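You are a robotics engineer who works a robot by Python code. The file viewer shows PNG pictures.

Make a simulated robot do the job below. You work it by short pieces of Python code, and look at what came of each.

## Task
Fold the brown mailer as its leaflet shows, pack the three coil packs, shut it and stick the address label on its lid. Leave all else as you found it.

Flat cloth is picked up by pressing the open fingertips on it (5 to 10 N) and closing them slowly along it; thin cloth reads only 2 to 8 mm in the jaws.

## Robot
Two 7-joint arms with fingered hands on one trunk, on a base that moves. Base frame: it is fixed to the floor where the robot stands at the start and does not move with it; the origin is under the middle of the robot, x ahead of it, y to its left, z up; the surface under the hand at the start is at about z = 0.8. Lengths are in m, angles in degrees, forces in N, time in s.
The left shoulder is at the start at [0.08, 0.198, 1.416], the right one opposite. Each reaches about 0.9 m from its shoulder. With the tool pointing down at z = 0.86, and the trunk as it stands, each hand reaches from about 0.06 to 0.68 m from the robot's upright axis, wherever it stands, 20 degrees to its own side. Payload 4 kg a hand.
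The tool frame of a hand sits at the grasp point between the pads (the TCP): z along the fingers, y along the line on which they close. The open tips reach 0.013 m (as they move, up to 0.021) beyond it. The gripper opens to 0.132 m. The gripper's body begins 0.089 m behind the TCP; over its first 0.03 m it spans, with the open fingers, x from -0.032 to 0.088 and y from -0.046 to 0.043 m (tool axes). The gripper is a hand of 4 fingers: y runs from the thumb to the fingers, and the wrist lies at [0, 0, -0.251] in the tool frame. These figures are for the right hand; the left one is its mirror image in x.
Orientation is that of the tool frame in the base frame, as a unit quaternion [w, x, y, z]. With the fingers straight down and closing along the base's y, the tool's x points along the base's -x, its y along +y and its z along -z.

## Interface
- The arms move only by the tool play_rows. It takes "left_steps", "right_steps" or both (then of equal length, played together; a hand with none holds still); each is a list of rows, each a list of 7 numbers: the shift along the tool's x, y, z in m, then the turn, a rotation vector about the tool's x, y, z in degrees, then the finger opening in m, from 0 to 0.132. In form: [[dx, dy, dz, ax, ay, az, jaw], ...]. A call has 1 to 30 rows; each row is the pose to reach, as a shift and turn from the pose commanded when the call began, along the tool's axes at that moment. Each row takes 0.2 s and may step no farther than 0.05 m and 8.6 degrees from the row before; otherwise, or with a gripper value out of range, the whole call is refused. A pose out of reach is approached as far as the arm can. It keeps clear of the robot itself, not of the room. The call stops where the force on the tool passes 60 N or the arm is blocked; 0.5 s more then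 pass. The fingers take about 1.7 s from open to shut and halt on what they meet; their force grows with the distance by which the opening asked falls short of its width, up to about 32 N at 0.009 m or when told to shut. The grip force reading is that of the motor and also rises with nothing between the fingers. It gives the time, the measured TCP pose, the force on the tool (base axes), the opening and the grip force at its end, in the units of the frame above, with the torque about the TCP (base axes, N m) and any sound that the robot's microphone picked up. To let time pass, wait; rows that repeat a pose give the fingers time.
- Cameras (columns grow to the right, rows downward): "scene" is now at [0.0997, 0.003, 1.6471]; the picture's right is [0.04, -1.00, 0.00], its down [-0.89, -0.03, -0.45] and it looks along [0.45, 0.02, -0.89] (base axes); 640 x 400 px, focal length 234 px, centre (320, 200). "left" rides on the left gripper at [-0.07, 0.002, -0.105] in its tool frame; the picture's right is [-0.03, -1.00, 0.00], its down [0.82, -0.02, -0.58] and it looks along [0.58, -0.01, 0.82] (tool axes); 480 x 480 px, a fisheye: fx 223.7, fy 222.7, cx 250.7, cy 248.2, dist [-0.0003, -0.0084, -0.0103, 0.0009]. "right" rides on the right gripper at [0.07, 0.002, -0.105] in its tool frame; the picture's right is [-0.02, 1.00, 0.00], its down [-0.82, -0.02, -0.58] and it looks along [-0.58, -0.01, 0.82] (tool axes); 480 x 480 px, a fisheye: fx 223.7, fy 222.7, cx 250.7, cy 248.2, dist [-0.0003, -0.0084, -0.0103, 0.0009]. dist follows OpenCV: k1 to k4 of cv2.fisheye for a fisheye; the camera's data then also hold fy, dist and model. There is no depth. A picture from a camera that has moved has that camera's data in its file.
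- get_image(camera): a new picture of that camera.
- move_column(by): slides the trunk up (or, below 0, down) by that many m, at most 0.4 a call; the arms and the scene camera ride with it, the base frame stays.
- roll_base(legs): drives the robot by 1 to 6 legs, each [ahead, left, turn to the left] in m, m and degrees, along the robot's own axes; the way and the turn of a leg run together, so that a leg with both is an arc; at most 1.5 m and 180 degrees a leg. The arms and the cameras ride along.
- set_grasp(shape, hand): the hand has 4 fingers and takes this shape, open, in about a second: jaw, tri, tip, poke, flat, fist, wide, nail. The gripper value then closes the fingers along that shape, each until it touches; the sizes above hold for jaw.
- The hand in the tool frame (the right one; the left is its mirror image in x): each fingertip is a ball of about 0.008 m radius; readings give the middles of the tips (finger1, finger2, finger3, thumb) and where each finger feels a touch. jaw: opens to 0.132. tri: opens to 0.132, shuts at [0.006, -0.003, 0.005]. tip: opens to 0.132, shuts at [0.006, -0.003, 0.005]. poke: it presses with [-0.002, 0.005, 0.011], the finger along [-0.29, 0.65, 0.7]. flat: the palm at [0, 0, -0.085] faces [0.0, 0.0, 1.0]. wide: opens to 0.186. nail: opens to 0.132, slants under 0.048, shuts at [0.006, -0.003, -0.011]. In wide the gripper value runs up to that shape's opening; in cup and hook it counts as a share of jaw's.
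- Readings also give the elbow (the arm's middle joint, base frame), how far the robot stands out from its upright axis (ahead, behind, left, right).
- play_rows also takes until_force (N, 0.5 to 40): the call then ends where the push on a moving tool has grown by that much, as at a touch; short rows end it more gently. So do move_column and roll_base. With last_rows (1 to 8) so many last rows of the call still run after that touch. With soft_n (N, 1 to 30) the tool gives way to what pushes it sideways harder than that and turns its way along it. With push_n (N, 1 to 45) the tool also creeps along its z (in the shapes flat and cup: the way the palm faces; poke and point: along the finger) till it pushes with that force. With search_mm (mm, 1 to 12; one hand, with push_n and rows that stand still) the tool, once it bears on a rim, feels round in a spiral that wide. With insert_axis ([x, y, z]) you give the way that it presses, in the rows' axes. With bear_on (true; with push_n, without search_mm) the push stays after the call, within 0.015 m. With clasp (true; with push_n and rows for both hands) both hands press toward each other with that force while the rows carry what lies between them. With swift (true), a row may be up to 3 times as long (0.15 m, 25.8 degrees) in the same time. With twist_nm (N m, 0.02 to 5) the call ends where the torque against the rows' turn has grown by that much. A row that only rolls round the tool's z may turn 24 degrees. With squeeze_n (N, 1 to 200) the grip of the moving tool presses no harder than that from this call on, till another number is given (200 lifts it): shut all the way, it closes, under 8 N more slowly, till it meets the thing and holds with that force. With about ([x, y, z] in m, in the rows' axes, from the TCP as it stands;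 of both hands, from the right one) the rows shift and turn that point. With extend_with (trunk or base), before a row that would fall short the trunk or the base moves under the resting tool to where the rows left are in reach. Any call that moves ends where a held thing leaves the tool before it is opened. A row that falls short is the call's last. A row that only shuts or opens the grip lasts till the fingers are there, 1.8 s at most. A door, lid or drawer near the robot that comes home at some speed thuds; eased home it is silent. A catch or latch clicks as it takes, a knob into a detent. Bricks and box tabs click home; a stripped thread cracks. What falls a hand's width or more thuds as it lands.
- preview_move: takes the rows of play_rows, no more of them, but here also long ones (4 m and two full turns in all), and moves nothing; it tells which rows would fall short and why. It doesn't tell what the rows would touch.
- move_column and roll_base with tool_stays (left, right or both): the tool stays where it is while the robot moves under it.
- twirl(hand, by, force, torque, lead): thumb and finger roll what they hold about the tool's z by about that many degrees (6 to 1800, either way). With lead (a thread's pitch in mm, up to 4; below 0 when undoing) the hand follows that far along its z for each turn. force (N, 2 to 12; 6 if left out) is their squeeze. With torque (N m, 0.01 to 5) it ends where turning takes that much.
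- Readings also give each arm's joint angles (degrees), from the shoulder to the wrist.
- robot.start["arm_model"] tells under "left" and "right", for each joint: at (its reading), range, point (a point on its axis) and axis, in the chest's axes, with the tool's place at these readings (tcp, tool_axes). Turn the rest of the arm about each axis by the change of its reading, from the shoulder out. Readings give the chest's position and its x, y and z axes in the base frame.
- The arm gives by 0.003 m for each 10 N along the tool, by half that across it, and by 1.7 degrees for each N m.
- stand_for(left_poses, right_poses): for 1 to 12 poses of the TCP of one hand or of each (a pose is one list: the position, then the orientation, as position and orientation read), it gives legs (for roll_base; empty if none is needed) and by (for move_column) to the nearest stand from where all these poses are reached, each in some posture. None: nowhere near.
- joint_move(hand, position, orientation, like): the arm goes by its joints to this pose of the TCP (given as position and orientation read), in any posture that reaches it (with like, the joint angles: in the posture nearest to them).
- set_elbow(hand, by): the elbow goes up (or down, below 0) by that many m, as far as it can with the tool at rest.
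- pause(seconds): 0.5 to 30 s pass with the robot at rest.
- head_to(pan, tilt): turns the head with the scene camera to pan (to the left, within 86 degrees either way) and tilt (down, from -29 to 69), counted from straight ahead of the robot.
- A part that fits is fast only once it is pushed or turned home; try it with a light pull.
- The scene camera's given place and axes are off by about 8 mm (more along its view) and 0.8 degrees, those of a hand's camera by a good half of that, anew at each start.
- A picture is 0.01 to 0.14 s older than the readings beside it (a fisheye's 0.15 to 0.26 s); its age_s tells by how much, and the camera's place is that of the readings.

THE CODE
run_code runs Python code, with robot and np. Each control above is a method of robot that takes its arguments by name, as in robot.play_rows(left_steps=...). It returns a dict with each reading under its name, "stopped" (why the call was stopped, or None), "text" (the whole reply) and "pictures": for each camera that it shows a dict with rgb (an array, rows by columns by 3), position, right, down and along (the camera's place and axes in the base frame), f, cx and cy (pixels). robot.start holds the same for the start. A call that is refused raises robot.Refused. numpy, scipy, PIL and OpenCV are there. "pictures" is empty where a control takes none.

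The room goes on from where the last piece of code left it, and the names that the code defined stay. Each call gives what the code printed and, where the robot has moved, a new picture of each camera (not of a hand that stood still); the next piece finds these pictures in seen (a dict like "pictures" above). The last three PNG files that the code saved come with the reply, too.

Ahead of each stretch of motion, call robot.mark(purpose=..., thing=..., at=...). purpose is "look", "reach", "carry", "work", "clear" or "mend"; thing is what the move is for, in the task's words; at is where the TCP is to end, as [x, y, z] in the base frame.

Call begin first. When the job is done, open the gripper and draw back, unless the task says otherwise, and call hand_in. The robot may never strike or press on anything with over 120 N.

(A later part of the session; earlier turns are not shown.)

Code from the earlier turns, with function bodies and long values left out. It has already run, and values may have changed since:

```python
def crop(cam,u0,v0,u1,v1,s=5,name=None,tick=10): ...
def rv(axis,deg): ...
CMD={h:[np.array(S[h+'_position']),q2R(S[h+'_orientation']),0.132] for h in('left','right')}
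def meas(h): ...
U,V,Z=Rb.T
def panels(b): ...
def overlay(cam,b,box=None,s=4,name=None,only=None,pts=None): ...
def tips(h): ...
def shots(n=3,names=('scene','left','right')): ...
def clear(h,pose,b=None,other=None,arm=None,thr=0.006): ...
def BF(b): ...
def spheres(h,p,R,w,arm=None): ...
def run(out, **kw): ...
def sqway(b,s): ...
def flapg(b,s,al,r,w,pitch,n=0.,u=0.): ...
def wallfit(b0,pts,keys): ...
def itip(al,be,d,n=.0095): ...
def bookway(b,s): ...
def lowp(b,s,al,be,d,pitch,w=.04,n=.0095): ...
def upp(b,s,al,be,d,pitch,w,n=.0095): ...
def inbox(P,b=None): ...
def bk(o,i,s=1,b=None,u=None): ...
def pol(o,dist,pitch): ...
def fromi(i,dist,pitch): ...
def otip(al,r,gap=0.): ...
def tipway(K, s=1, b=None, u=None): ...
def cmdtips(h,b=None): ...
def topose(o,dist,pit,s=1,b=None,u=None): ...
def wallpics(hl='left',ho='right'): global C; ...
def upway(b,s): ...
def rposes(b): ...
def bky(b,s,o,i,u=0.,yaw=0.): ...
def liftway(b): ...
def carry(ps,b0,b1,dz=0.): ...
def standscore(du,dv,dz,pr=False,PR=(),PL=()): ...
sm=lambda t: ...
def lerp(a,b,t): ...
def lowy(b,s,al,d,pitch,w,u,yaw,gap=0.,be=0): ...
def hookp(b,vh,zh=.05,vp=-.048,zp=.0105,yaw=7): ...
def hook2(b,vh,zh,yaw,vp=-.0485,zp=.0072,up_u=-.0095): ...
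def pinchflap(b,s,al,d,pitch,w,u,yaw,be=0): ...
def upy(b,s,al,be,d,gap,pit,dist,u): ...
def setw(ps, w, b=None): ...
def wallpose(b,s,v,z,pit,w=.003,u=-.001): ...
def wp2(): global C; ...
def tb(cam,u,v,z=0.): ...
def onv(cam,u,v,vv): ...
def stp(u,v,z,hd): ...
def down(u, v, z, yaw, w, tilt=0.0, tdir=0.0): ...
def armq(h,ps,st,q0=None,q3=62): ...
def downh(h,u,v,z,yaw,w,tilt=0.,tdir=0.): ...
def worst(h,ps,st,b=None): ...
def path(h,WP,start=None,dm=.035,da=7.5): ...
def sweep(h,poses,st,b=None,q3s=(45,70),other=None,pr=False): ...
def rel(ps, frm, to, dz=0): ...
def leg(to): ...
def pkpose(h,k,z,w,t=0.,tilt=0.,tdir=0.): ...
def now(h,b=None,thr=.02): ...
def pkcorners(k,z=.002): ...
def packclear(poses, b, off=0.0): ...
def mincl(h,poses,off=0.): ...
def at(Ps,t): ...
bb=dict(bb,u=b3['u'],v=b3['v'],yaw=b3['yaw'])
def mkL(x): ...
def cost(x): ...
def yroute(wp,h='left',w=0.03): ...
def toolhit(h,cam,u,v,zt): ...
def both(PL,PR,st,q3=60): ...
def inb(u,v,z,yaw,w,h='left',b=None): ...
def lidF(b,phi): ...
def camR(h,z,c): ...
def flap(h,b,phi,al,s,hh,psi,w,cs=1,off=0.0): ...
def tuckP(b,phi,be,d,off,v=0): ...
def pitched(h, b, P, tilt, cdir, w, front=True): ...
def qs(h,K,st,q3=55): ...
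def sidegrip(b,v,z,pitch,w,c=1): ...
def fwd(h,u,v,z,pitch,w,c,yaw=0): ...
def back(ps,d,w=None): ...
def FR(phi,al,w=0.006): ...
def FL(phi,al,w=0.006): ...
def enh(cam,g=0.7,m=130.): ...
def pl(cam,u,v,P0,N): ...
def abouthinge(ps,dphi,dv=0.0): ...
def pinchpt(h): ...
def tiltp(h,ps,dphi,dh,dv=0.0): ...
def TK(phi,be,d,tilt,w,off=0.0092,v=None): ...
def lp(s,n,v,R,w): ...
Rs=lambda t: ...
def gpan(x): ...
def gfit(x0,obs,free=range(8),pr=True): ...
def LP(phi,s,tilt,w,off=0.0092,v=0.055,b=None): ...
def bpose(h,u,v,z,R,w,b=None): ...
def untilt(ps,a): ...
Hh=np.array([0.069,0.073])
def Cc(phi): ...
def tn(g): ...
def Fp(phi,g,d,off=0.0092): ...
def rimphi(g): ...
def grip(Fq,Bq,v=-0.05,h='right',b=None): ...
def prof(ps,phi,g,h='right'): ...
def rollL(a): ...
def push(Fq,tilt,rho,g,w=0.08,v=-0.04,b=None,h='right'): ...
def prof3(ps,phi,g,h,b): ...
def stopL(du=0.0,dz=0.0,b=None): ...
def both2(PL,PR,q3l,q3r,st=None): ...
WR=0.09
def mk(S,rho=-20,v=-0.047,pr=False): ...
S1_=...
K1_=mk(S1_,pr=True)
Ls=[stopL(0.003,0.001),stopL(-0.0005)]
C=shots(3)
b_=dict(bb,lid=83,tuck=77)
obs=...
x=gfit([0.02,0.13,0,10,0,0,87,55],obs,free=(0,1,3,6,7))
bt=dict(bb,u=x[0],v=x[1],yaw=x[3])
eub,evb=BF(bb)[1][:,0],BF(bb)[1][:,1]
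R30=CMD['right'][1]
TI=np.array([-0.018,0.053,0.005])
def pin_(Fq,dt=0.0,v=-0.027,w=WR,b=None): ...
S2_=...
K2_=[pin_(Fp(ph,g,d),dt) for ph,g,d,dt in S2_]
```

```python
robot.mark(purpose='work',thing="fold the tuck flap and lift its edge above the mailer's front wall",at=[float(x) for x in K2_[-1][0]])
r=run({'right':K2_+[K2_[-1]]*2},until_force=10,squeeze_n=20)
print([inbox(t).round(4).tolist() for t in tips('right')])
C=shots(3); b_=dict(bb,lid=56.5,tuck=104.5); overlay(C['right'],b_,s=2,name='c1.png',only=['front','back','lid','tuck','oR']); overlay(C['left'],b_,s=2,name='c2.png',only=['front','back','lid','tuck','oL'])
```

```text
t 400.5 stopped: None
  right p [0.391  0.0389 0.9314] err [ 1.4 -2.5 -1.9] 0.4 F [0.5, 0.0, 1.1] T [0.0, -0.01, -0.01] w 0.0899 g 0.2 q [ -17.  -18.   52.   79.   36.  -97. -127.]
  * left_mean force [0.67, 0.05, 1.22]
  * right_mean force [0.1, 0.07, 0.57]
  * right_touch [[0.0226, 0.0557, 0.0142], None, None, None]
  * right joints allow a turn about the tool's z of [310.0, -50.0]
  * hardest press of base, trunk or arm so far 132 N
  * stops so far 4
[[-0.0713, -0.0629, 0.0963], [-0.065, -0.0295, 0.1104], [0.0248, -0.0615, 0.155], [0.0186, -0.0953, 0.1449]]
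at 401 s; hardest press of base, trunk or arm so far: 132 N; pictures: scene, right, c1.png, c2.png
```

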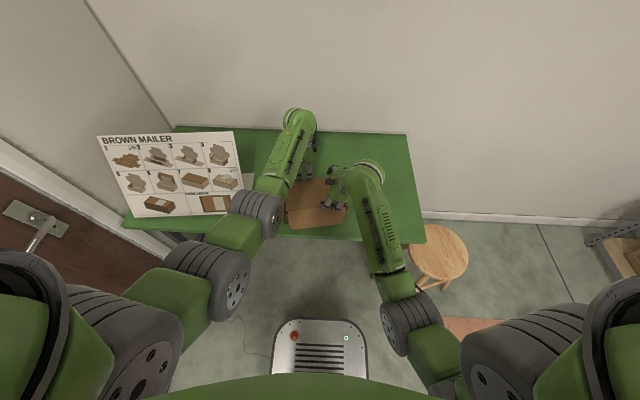

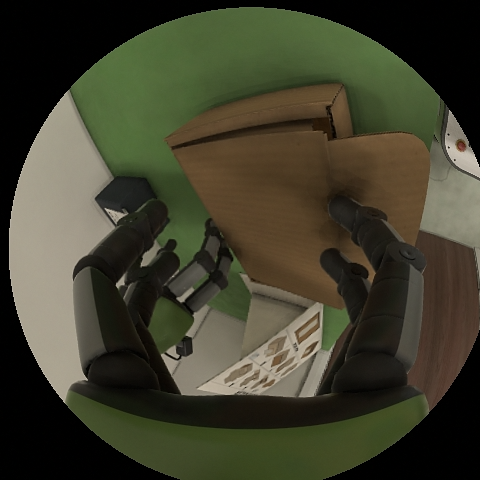

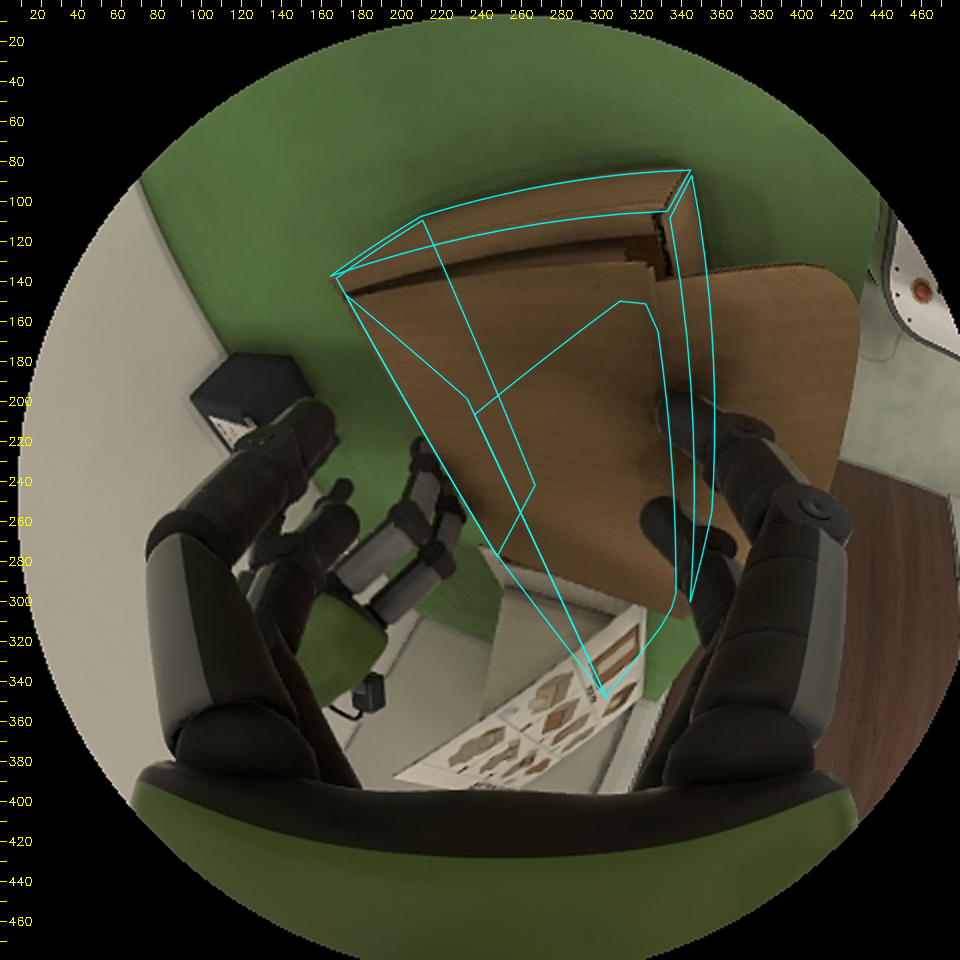

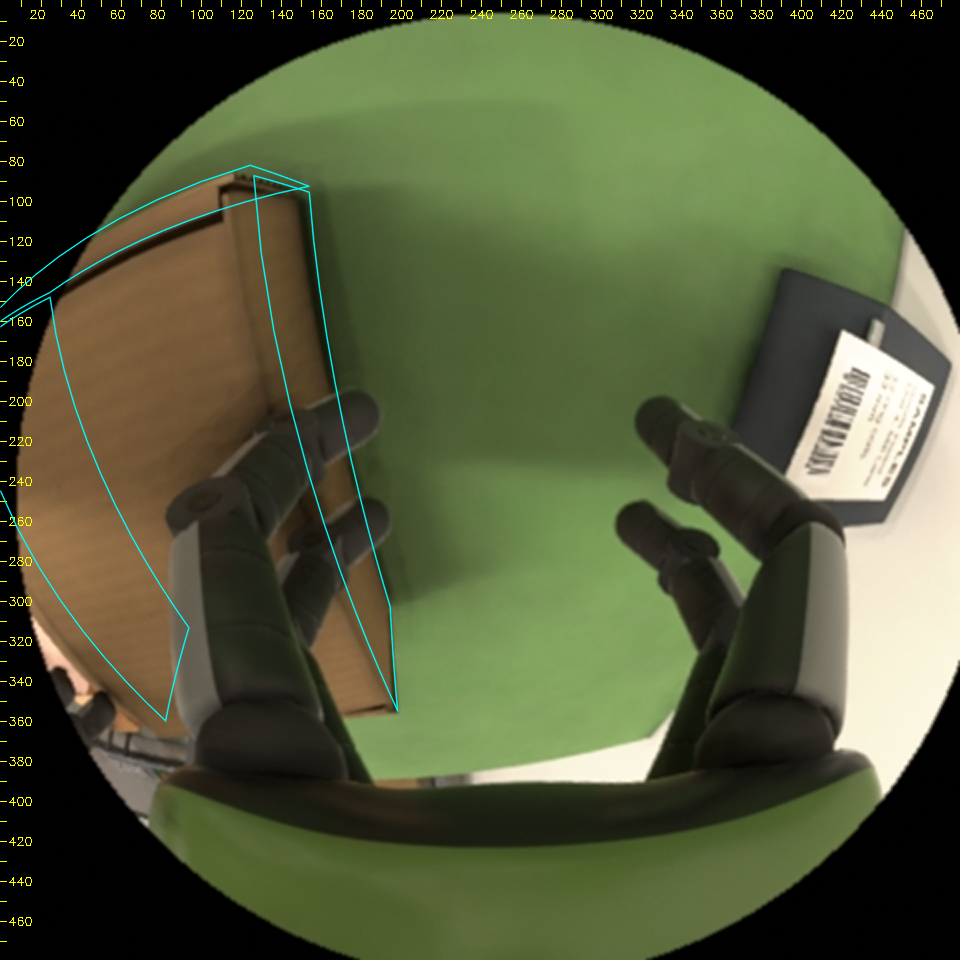

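```python
obs=[('right','oR',0,343,84),('right','oR',1,328,107),('right','oR',2,165.5,141),('right','lid',0,172,148),('right','lid',1,324,131),('right','lid',3,248,277),('right','lid',2,342,309),('right','tuck',3,430,155),('left','lid',3,111,110),('left','back',2,110,93),('left','back',1,197,355),('left','oL',3,146,95)]
x=gfit([0.017,0.137,0,10,0,0,83,20],obs,free=(0,1,2,3,6,7))
bb.update(u=x[0]+0.001,v=x[1],yaw=x[3],lid=x[6],tuck=x[7]); eub,evb=BF(bb)[1][:,0],BF(bb)[1][:,1]
print([inbox(t).round(4).tolist() for t in tips('left')])
def hold_(Fq,tilt,roll,yaw,w,v=-0.008,b=None):
    b=b or bb; F,R0=BF(b); t=np.radians(tilt); R=camR('right',R0@np.array([np.sin(t),0,-np.cos(t)]),-R0[:,1])
    R=rv((0,0,1),yaw)@rv(tuple(R0[:,0]),roll)@R; ti=np.array([-0.018,w/2+0.008,np.interp(w,(0.132,0.186),(0.005,-0.013))])
    return (F(Fq[0],v,Fq[1])-R@ti,R,w)
ps=hold_((-0.055,0.097),20,16,-12,0.132); P_,r_,nm=spheres('right',*ps)
print([inbox(p).round(3).tolist() for p,n in zip(P_,nm) if n=='tip'],inbox(ps[0]-0.251*ps[1][:,2]).round(3))
def edgecfg(E):
    d=np.array(E)-Hh; r=np.linalg.norm(d); be=np.degrees(np.arccos((r*r-0.135**2-0.064**2)/(2*0.135*0.064))); off=np.degrees(np.arctan2(0.064*np.sin(np.radians(be)),0.135+0.064*np.cos(np.radians(be))))
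    ph=np.degrees(np.arctan2(-d[0],d[1]))-off; return ph,ph+be-90,be
EP_=[]
for ue,ze in [(-0.124,0.098),(-0.115,0.098),(-0.10,0.099),(-0.085,0.101),(-0.07,0.103),(-0.057,0.104),(-0.046,0.104)]:
    ph,g,be=edgecfg((ue,ze)); ps=hold_((ue-0.0072,ze-0.008),20,16,-12,0.132); EP_.append(ps); print(ue,round(ph),round(g),round(be),prof3(ps,ph,g,'right',bb))
print(both2([CMD['left']],EP_,14,55))
```

```text
[ 2. -2.  6. -5. -2. -1. -1.  1. -1. -1.  1.  0. -1.  0.  0. -0.  1. -3.  1. -3. -0.  2. -2. -2.]
{'u': 0.0135, 'v': 0.1355, 'z': 0.0032, 'yaw': 10.5087, 'pitch': 0.0, 'roll': 0.0, 'lid': 83.2796, 'tuck': 27.4849}
[[0.0909, 0.0366, 0.0673], [0.0878, 0.0008, 0.0652], [0.1735, -0.0049, 0.0848], [0.1753, 0.0314, 0.0842]]
[[0.078, -0.051, 0.146], [-0.055, -0.008, 0.097], [0.071, -0.084, 0.136], [-0.062, -0.042, 0.087]] [-0.091 -0.093  0.348]
-0.124 74 10 26 tuck tip 1.3 dist 0.4
-0.115 68 23 45 tuck tip 1.3 dist 0.4
-0.1 61 38 66 tuck tip 1.3 dist 0.4
-0.085 56 49 83 tuck tip 1.3 dist 0.4
-0.07 51 58 97 tuck tip 1.3 dist 0.4
-0.057 48 67 109 tuck tip 1.3 dist 0.4; front tip 3.0 dist 9.1
-0.046 47 75 118 tuck tip 1.3 dist 0.4; front tip 4.8 dist 8.2
('66pt 60pt 50pt 42pt 36pt 34pt 33pm', -21)
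at 401 s; hardest press of base, trunk or arm so far: 132 N; pictures: none, as the robot has not moved
```

```python
wp=[hold_((-0.085,0.135),27,17,-10,0.10,-0.024),hold_((-0.135,0.128),22,16,-12,0.124,-0.013),hold_((-0.15,0.09),20,16,-12,0.132)]
Pm=path('right',wp,dm=0.02); print(len(Pm),[round(p[2],3) for p in Pm]); print([prof3(p,75,12,'right',bb) for p in Pm]); print(both2([CMD['left']],Pm,14,55))
robot.mark(purpose='mend',thing="new hold: the tuck flap's free edge",at=[float(x) for x in Pm[-1][0]])
r=run({'right':Pm+[Pm[-1]]},squeeze_n=20)
print([inbox(t).round(4).tolist() for t in tips('right')])
C=shots(3); b_=dict(bb,lid=76,tuck=27); overlay(C['right'],b_,s=2,name='c1.png',only=['front','back','lid','tuck','oR'])
```

```text
6 [0.096, 0.104, 0.115, 0.125, 0.128, 0.132]
['tuck tip 6.2 dist 11.1', '', '', '', '', '']
('60pt 66pt 77pt 82pt 86pt 81pt', -25)
t 402.4 stopped: None
  right p [0.3264 0.0258 0.9149] err [ 0.5 -0.1  1. ] 0.5 F [-0.2, -0.2, -0.7] T [-0.02, -0.02, -0.03] w 0.1322 g 0.1 q [ -20.  -26.   56.   83.   40. -106. -121.]
  * right joints allow a turn about the tool's z of [300.0, -50.0]
  * hardest press of base, trunk or arm so far 132 N
  * stops so far 4
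[[-0.1559, -0.0425, 0.0801], [-0.1499, -0.0094, 0.0908], [-0.0163, -0.0507, 0.1406], [-0.0234, -0.0845, 0.1305]]
at 402 s; hardest press of base, trunk or arm so far: 132 N; pictures: scene, right, c1.png
```

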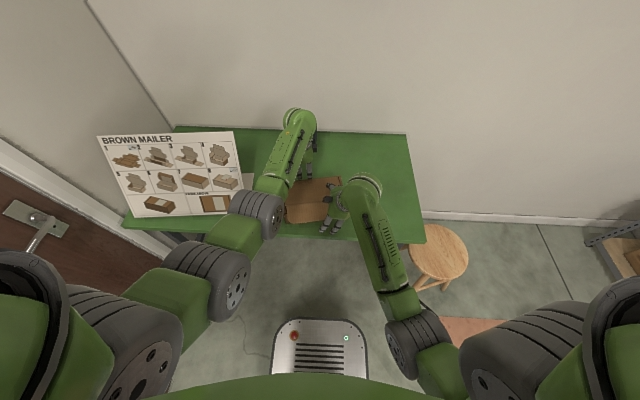

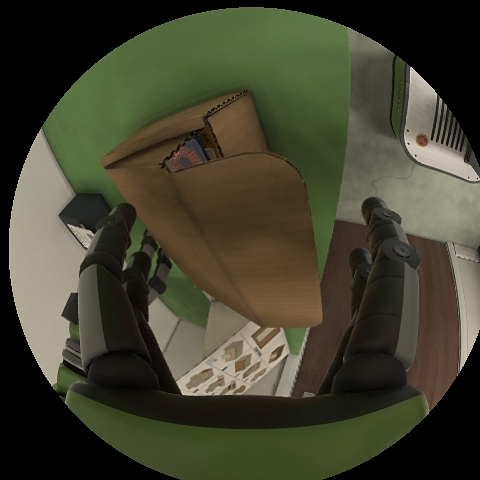

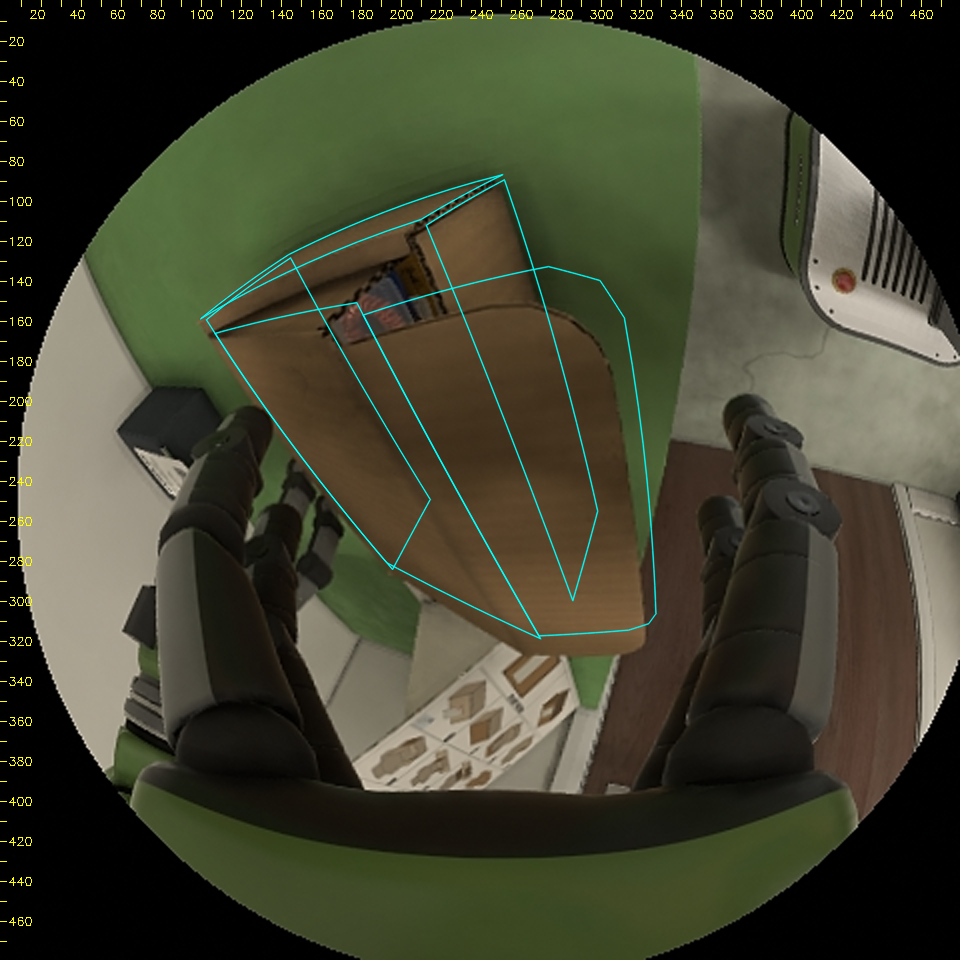

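```python
import inspect
C=shots(1)
print(C.keys() if hasattr(C,'keys') else type(C))
print(bb)
```

```text
dict_keys(['scene', 'left', 'right'])
{'u': np.float64(0.014467694033552487), 'v': np.float64(0.13552062931445483), 'yaw': np.float64(10.508743697423117), 'z': 0.002, 'tilt': 0.0, 'front': 90, 'back': 90, 'lid': np.float64(83.27962761501269), 'tuck': np.float64(27.484887733004086), 'efL': 90, 'efR': 90, 'ebL': 90, 'ebR': 90, 'oL': 90, 'oR': 90, 'sL': 90, 'sR': 90, 'iL': 90, 'iR': 90, 'dL': 88, 'dR': 88}
at 402 s; hardest press of base, trunk or arm so far: 132 N; pictures: none, as the robot has not moved
```

```python
from PIL import Image
for n in ['scene','left','right']:
    im=Image.fromarray(np.asarray(C[n]['rgb']).astype(np.uint8))
    im.resize((im.width*2,im.height*2),Image.LANCZOS).save(f'/tmp/v_{n}.png')
P=panels(bb)
print(type(P))
for k,v in P.items():
    if k in('lid','tuck','front','base','oR','oL','back','dL','dR'): print(k,np.round(inbox(np.array(v)),4))
print(P.keys())
```

```text
<class 'dict'>
base [[-0.07   -0.1115  0.002 ]
 [ 0.07   -0.1115  0.002 ]
 [ 0.07    0.1115  0.002 ]
 [-0.07    0.1115  0.002 ]]
front [[-0.07  -0.109  0.002]
 [-0.07  -0.109  0.073]
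 [-0.07   0.109  0.073]
 [-0.07   0.109  0.002]]
back [[ 0.07  -0.109  0.002]
 [ 0.07  -0.109  0.072]
 [ 0.07   0.109  0.072]
 [ 0.07   0.109  0.002]]
lid [[ 0.07   -0.1     0.072 ]
 [-0.0641 -0.1     0.0878]
 [-0.0641  0.1     0.0878]
 [ 0.07    0.1     0.072 ]]
tuck [[-0.0641 -0.096   0.0878]
 [-0.1108 -0.095   0.0701]
 [-0.1211 -0.089   0.0662]
 [-0.1249 -0.078   0.0648]
 [-0.1249  0.078   0.0648]
 [-0.1211  0.089   0.0662]
 [-0.1108  0.095   0.0701]
 [-0.0641  0.096   0.0878]]
oL [[-0.07    0.1115  0.002 ]
 [-0.07    0.1115  0.0745]
 [ 0.07    0.1115  0.0745]
 [ 0.07    0.1115  0.002 ]]
dL [[ 0.067   0.1     0.0724]
 [ 0.0597  0.1007  0.0531]
 [ 0.0405  0.1014  0.0352]
 [ 0.005   0.1022  0.0163]
 [-0.0436  0.1022  0.022 ]
 [-0.0571  0.1     0.087 ]]
oR [[-0.07   -0.1115  0.002 ]
 [-0.07   -0.1115  0.0745]
 [ 0.07   -0.1115  0.0745]
 [ 0.07   -0.1115  0.002 ]]
dR [[ 0.067  -0.1     0.0724]
 [ 0.0597 -0.1007  0.0531]
 [ 0.0405 -0.1014  0.0352]
 [ 0.005  -0.1022  0.0163]
 [-0.0436 -0.1022  0.022 ]
 [-0.0571 -0.1     0.087 ]]
dict_keys(['base', 'front', 'back', 'lid', 'tuck', 'efL', 'ebL', 'oL', 'sL', 'iL', 'dL', 'slotL0', 'slotL1', 'efR', 'ebR', 'oR', 'sR', 'iR', 'dR', 'slotR0', 'slotR1'])
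at 402 s; hardest press of base, trunk or arm so far: 132 N; pictures: v_scene.png, v_left.png, v_right.png
```

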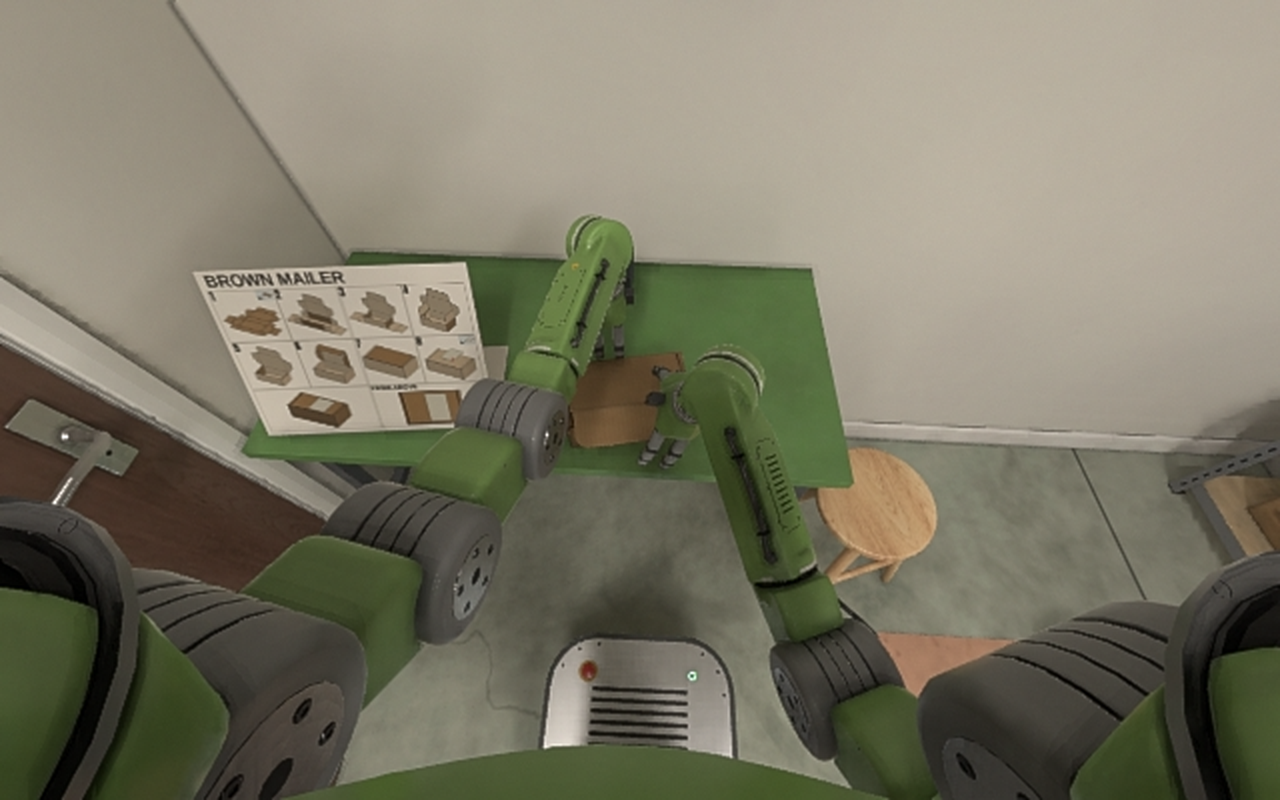

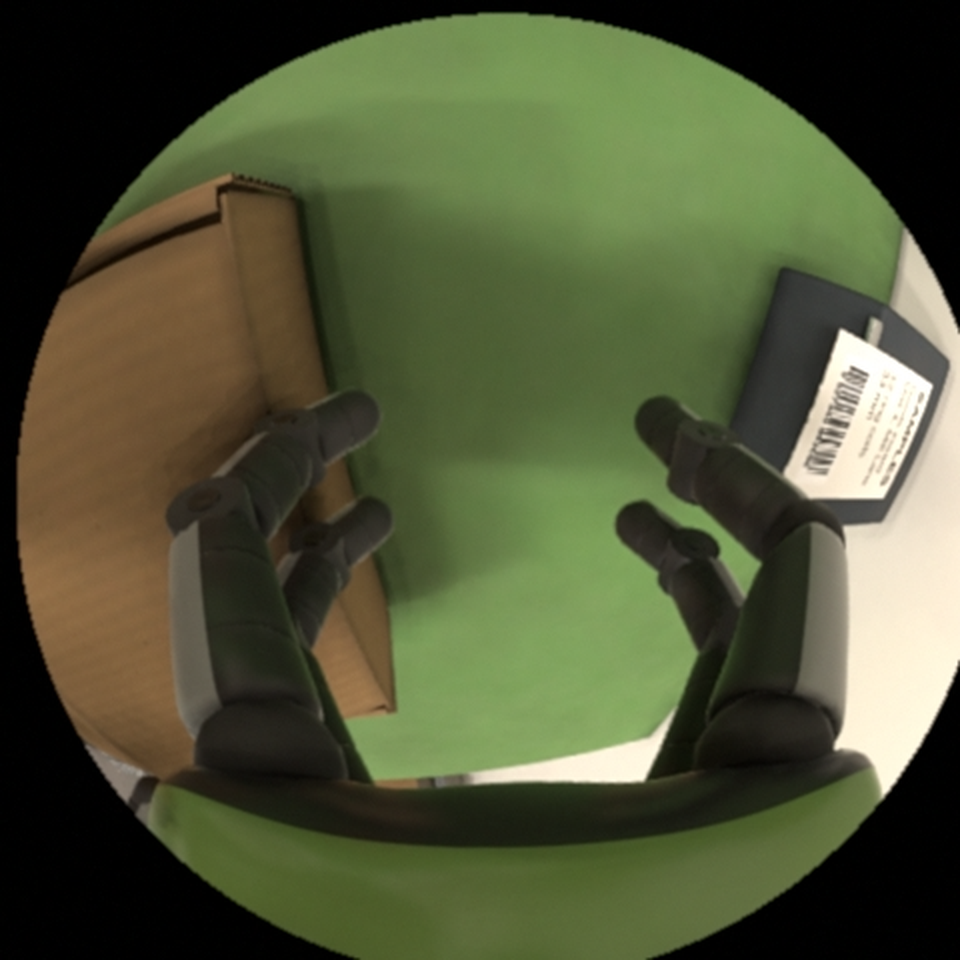

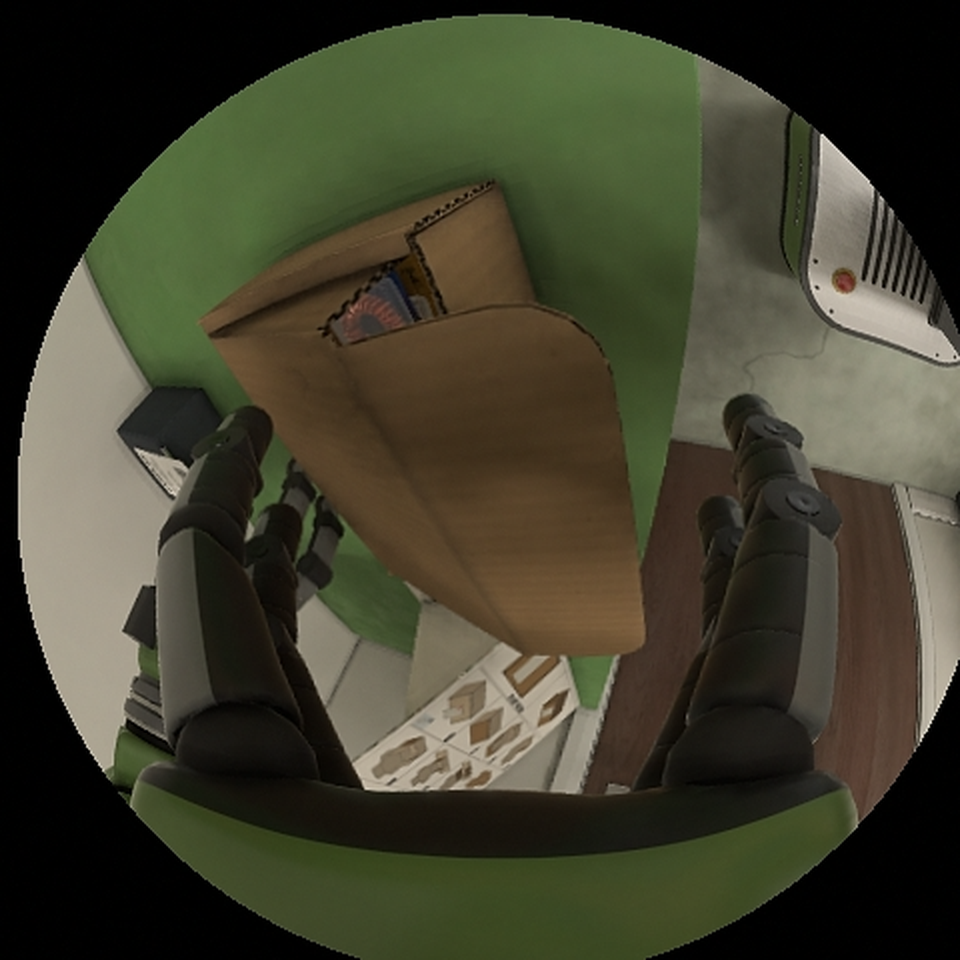

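```python
cr=C['right']; cl=C['left']
crop(cr,80,70,340,240,s=4,name='/tmp/c1.png',tick=20)
crop(cr,180,230,340,350,s=6,name='/tmp/c2.png',tick=20)
b2=dict(bb); b2['lid']=72; b2['tuck']=27
overlay(cr,b2,box=(60,60,380,360),s=3,name='/tmp/o1.png',only=['lid','tuck','front','oR','base'])
```

```text
at 402 s; hardest press of base, trunk or arm so far: 132 N; pictures: c1.png, c2.png, o1.png
```

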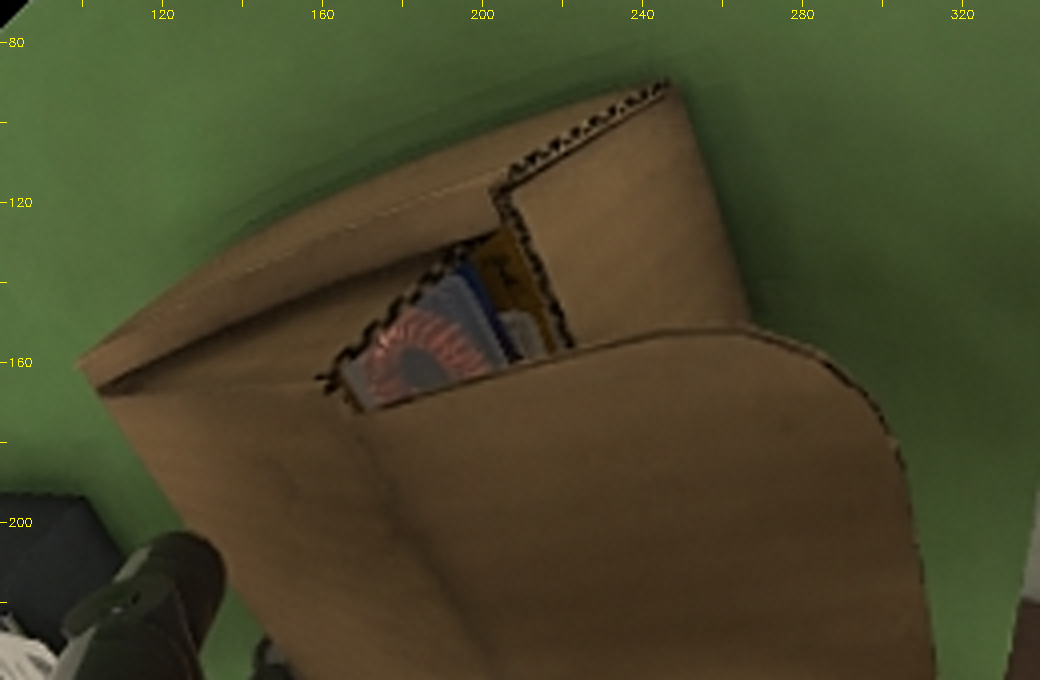

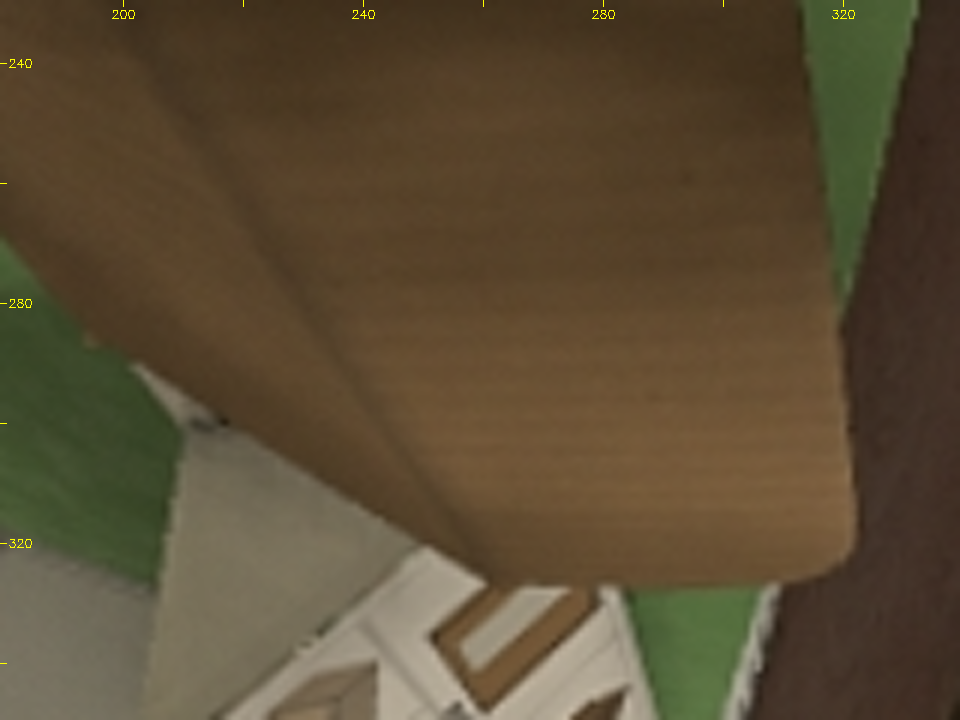

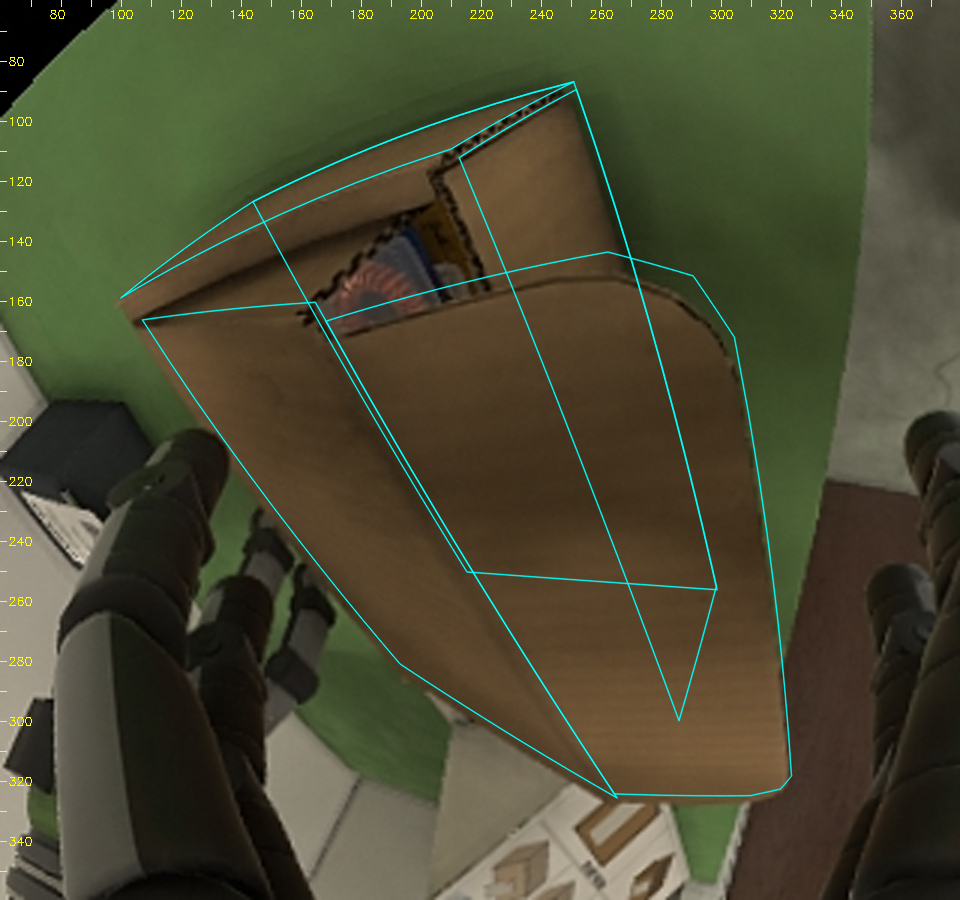

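```python
obs=[(cr,'lid',0,105,168),(cr,'lid',1,163,166),(cr,'tuck',0,169,172),(cr,'tuck',3,303,180),(cr,'tuck',4,321,319),(cr,'tuck',7,260,326),(cr,'oR',0,248,91),(cr,'front',1,206,118),(cr,'oR',2,99,161)]
x=gfit([bb['u'],bb['v'],0.003,bb['yaw'],0,0,72,27],obs,free=[0,1,2,3,6,7])
print(x)
for E in [(-0.12,0.105),(-0.11,0.105),(-0.10,0.105),(-0.08,0.105),(-0.06,0.105),(-0.046,0.105),(-0.06,0.09),(-0.06,0.085),(-0.066,0.08)]:
    print(E,np.round(edgecfg(E),1))
print(Cc(72),Cc(72)+0.064*np.array([-np.cos(np.radians(9)),-np.sin(np.radians(9))]))
print(tips('right')); print(inbox(np.array(list(tips('right').values()))) if isinstance(tips('right'),dict) else inbox(np.array(tips('right'))))
```

```text
Traceback (most recent call last):
  File "code306", line 2, in <module>
    x=gfit([bb['u'],bb['v'],0.003,bb['yaw'],0,0,72,27],obs,free=[0,1,2,3,6,7])
  File "code274", line 12, in gfit
    s=least_squares(f,np.zeros(len(free)),loss='soft_l1',f_scale=3); x=x0.copy(); x[free]+=s.x*sc[free]
  File "code274", line 11, in f
    return np.concatenate([(proj(C[c],P[n][i])-[a,b])*(2 if c=='scene' else 1) for c,n,i,a,b in obs])
                                 ~^^^
TypeError: unhashable type: 'dict'
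at 402 s; hardest press of base, trunk or arm so far: 132 N; pictures: none, as the robot has not moved
```

```python
obs=[('right',)+o[1:] for o in obs]
x=gfit([bb['u'],bb['v'],0.003,bb['yaw'],0,0,72,27],obs,free=[0,1,2,3,6,7])
print(x)
for E in [(-0.12,0.105),(-0.11,0.105),(-0.10,0.105),(-0.08,0.105),(-0.06,0.105),(-0.046,0.105),(-0.06,0.09),(-0.06,0.085),(-0.066,0.08)]:
    print(E,np.round(edgecfg(E),1))
print(Cc(72),Cc(72)+0.064*np.array([-np.cos(np.radians(9)),-np.sin(np.radians(9))]))
t=tips('right'); print(t)
```

```text
[-1.  1.  1. -0. -1.  0. -1. -1. -1.  1.  1. -1.  0. -0.  3.  0. -2.  1.]
{'u': 0.0172, 'v': 0.1379, 'z': 0.0034, 'yaw': 9.7636, 'pitch': 0.0, 'roll': 0.0, 'lid': 73.027, 'tuck': 26.142}
[ 0.0172  0.1379  0.0034  9.7636  0.      0.     73.027  26.142 ]
(-0.12, 0.105) [69.8 13.2 33.4]
(-0.11, 0.105) [63.9 25.4 51.6]
(-0.1, 0.105) [59.5 34.7 65.1]
(-0.08, 0.105) [53.1 50.1 87. ]
(-0.06, 0.105) [ 48.4  64.1 105.6]
(-0.046, 0.105) [ 46.2  74.  117.8]
(-0.06, 0.09) [ 54.6  72.8 108.2]
(-0.06, 0.085) [ 56.8  75.5 108.7]
(-0.066, 0.08) [ 59.6  73.2 103.5]
[-0.0594  0.1147] [-0.1226  0.1047]
[[0.2629 0.0029 0.8801]
 [0.255  0.0356 0.8908]
 [0.3938 0.0522 0.9406]
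 [0.401  0.0185 0.9305]]
at 402 s; hardest press of base, trunk or arm so far: 132 N; pictures: none, as the robot has not moved
```

```python
bb.update(u=0.016,v=0.137,yaw=10.0,lid=73,tuck=26); eub,evb=BF(bb)[1][:,0],BF(bb)[1][:,1]
p,R=meas('right')[:2]
print(np.round((np.array(tips('right'))-p)@R,4))
print([inbox(t).round(4).tolist() for t in tips('right')]); print([inbox(t).round(4).tolist() for t in tips('left')])
for tl0,tl1,roll,yaw,v in [(20,20,16,-12,-0.008),(18,12,16,-12,-0.008),(16,8,16,-12,-0.008),(16,10,12,-12,-0.015),(16,10,16,-16,-0.015)]:
    EPs=[(-0.125,0.103),(-0.11,0.103),(-0.095,0.103),(-0.08,0.105),(-0.065,0.106),(-0.048,0.106)]
    Pm=[hold_((ue-0.0072,ze-0.008),tl0+(tl1-tl0)*i/5,roll,yaw,0.132,v) for i,(ue,ze) in enumerate(EPs)]
    print((tl0,tl1,roll,yaw,v),both2([CMD['left']],Pm,14,55))
    for ps,E in zip(Pm[::5],EPs[::5]):
        ph,g,be=edgecfg(E); P_,r_,nm=spheres('right',*ps); T=inbox(P_[[n=='tip' for n in nm]])
        print('   ',E,round(ph),round(g),prof3(ps,ph,g,'right',bb),T.round(3).tolist())
```

```text
[[ 0.018   0.0736  0.0058]
 [-0.0173  0.0739  0.0045]
 [-0.018  -0.0745  0.0047]
 [ 0.018  -0.0743  0.0049]]
[[-0.1573, -0.0451, 0.0801], [-0.1515, -0.0119, 0.0908], [-0.0176, -0.052, 0.1406], [-0.0244, -0.0859, 0.1305]]
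[[0.0891, 0.0361, 0.0676], [0.0866, 0.0005, 0.0676], [0.172, -0.0047, 0.0853], [0.1735, 0.0317, 0.0847]]
(20, 20, 16, -12, -0.008) ('66pt 55pt 46pt 39pt 34pt 32pm', -21)
    (-0.125, 0.103) 75 5 tuck tip 1.3 dist 0.4 [[0.001, -0.051, 0.144], [-0.132, -0.008, 0.095], [-0.006, -0.084, 0.134], [-0.139, -0.042, 0.085]]
    (-0.048, 0.106) 46 72 tuck tip 1.3 dist 0.4; front tip 5.7 dist 9.9 [[0.078, -0.051, 0.147], [-0.055, -0.008, 0.098], [0.071, -0.084, 0.137], [-0.062, -0.042, 0.088]]
(18, 12, 16, -12, -0.008) ('63pt 51pt 41pt 33pt 30pt 31pd', -19)
    (-0.125, 0.103) 75 5 tuck tip 1.3 dist 0.1 [[0.003, -0.05, 0.139], [-0.132, -0.008, 0.095], [-0.004, -0.083, 0.129], [-0.139, -0.042, 0.085]]
    (-0.048, 0.106) 46 72 tuck tip 1.3 dist -0.6; lid tip 28.5 cam 6.6; front tip 5.7 dist 10.4 [[0.085, -0.046, 0.128], [-0.055, -0.008, 0.098], [0.077, -0.08, 0.118], [-0.062, -0.042, 0.088]]
(16, 8, 16, -12, -0.008) ('60pt 48pt 37pt 31pt 28pt 31pm', -17)
    (-0.125, 0.103) 75 5 tuck tip 1.3 dist -0.1 [[0.005, -0.049, 0.134], [-0.132, -0.008, 0.095], [-0.003, -0.082, 0.124], [-0.139, -0.042, 0.085]]
    (-0.048, 0.106) 46 72 tuck tip 1.3 dist -1.1; lid tip 23.1 cam 3.1; front tip 5.7 dist 10.6 [[0.087, -0.044, 0.118], [-0.055, -0.008, 0.098], [0.08, -0.078, 0.108], [-0.062, -0.042, 0.088]]
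(16, 10, 12, -12, -0.015) ('63pt 51pt 42pt 36pt 34pt 34pm', -16)
    (-0.125, 0.103) 75 5 tuck tip 1.3 dist -0.2 [[0.005, -0.053, 0.135], [-0.132, -0.015, 0.095], [-0.002, -0.087, 0.127], [-0.14, -0.049, 0.088]]
    (-0.048, 0.106) 46 72 tuck tip 1.3 dist -1.0; lid tip 28.1 prox 5.6; front tip 7.9 dist 13.0 [[0.086, -0.051, 0.123], [-0.055, -0.015, 0.098], [0.079, -0.085, 0.116], [-0.063, -0.049, 0.091]]
(16, 10, 16, -16, -0.015) ('74pt 63pt 54pt 49pt 46pt 47pd', -19)
    (-0.125, 0.103) 75 5 tuck tip 1.3 dist -0.0 [[0.001, -0.065, 0.134], [-0.132, -0.015, 0.095], [-0.008, -0.098, 0.124], [-0.142, -0.048, 0.085]]
    (-0.048, 0.106) 46 72 tuck tip 1.3 dist -0.7; lid tip 22.2 cam 6.2; front tip 4.9 dist 10.3 [[0.083, -0.062, 0.123], [-0.055, -0.015, 0.098], [0.073, -0.095, 0.113], [-0.065, -0.048, 0.088]]
at 402 s; hardest press of base, trunk or arm so far: 132 N; pictures: none, as the robot has not moved
```

```python
def ep(ue,ze,tl,w=0.132): return hold_((ue-0.0072,ze-0.008),tl,14,-12,w,-0.012)
wp=[ep(-0.128,0.102,17),ep(-0.095,0.102,15.5)]
Pm=path('right',wp[:1],dm=0.012)+path('right',wp[1:],start=wp[0],dm=0.005)
print(len(Pm),both2([CMD['left']],Pm,14,55))
for E,tl in [((-0.095,0.102),15.5),((-0.05,0.105),13)]:
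    ph,g,be=edgecfg(E); print(ph,g,be,clear('right',ep(*E,tl),dict(bb,lid=ph,tuck=be)))
robot.mark(purpose='work',thing="fold the mailer's tuck flap by its free edge",at=[float(x) for x in Pm[-1][0]])
r=run({'right':Pm+[Pm[-1]]*2},until_force=18)
print([inbox(t).round(4).tolist() for t in tips('right')])
C=shots(2); ph,g,be=edgecfg((-0.095,0.102)); overlay(C['right'],dict(bb,lid=ph,tuck=be),s=2,name='c1.png',only=['front','back','lid','tuck','oR'])
```

```text
9 ('73pt 65pt 62pt 58pt 55pt 51pt 48pt 45pt 43pt', -22)
58.569480553662785 40.303666048807344 71.73418549514456 ['tuck/dist -0']
46.71889189926685 71.10999180702672 114.39109990775987 ['tuck/dist 0']
t 405.4 stopped: None
  right p [0.3707 0.0447 0.9143] err [-2.8 -1.5  0.8] 0.5 F [-4.2, -2.3, 0.9] T [-0.03, 0.13, 0.2] w 0.1322 g 0.1 q [ -19.  -12.   55.   68.   43. -111. -120.]
  * left_mean force [2.2, 1.39, 2.45]
  * left_touch [None, [0.0189, 0.0548, -0.002], None, None]
  * right_mean force [-5.11, -2.47, 1.03]
  * right_touch [None, [-0.0207, 0.0667, -0.007], None, None]
  * right joints allow a turn about the tool's z of [300.0, -50.0]
  * hardest press of base, trunk or arm so far 132 N
  * stops so far 4
[[-0.112, -0.047, 0.0853], [-0.1058, -0.0136, 0.0949], [0.0325, -0.0508, 0.1337], [0.0254, -0.085, 0.1248]]
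at 406 s; hardest press of base, trunk or arm so far: 132 N; pictures: scene, right, c1.png
```

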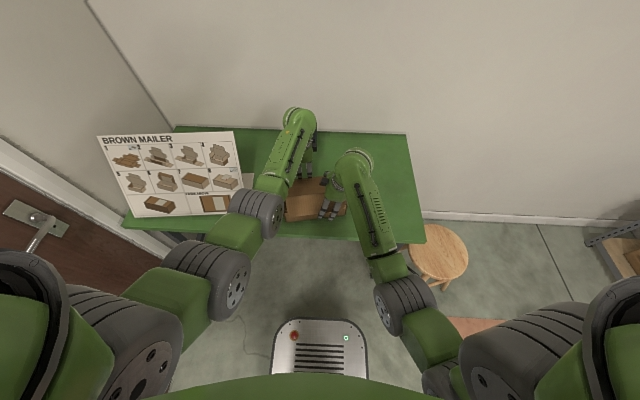

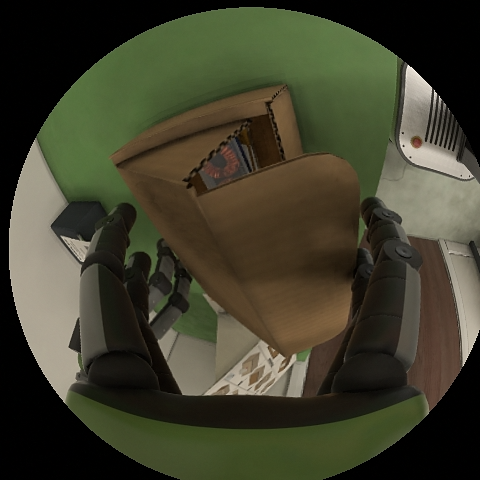

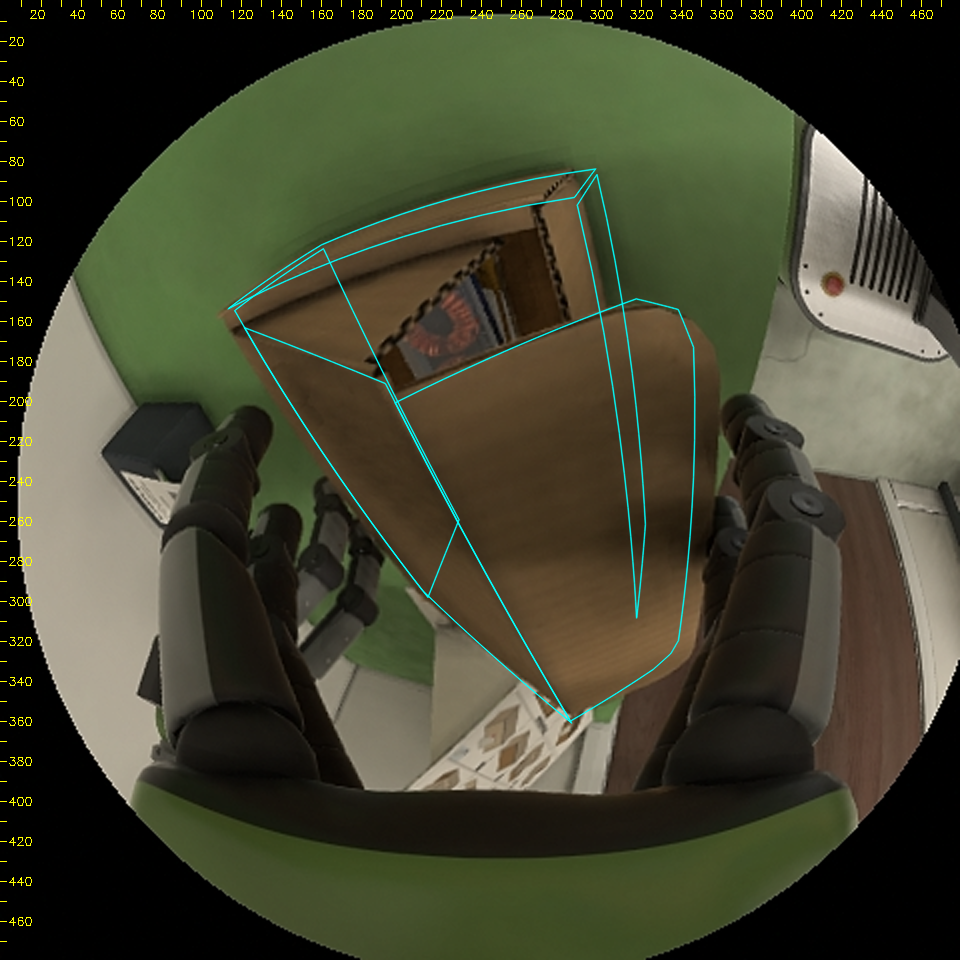

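```python
crop(C['right'],100,70,380,230,s=4,name='c1.png',tick=20)
crop(C['right'],200,260,380,380,s=5,name='c2.png',tick=20)
crop(C['left'],20,60,240,400,s=3,name='c3.png',tick=20)
```

```text
at 406 s; hardest press of base, trunk or arm so far: 132 N; pictures: c1.png, c2.png, c3.png
```

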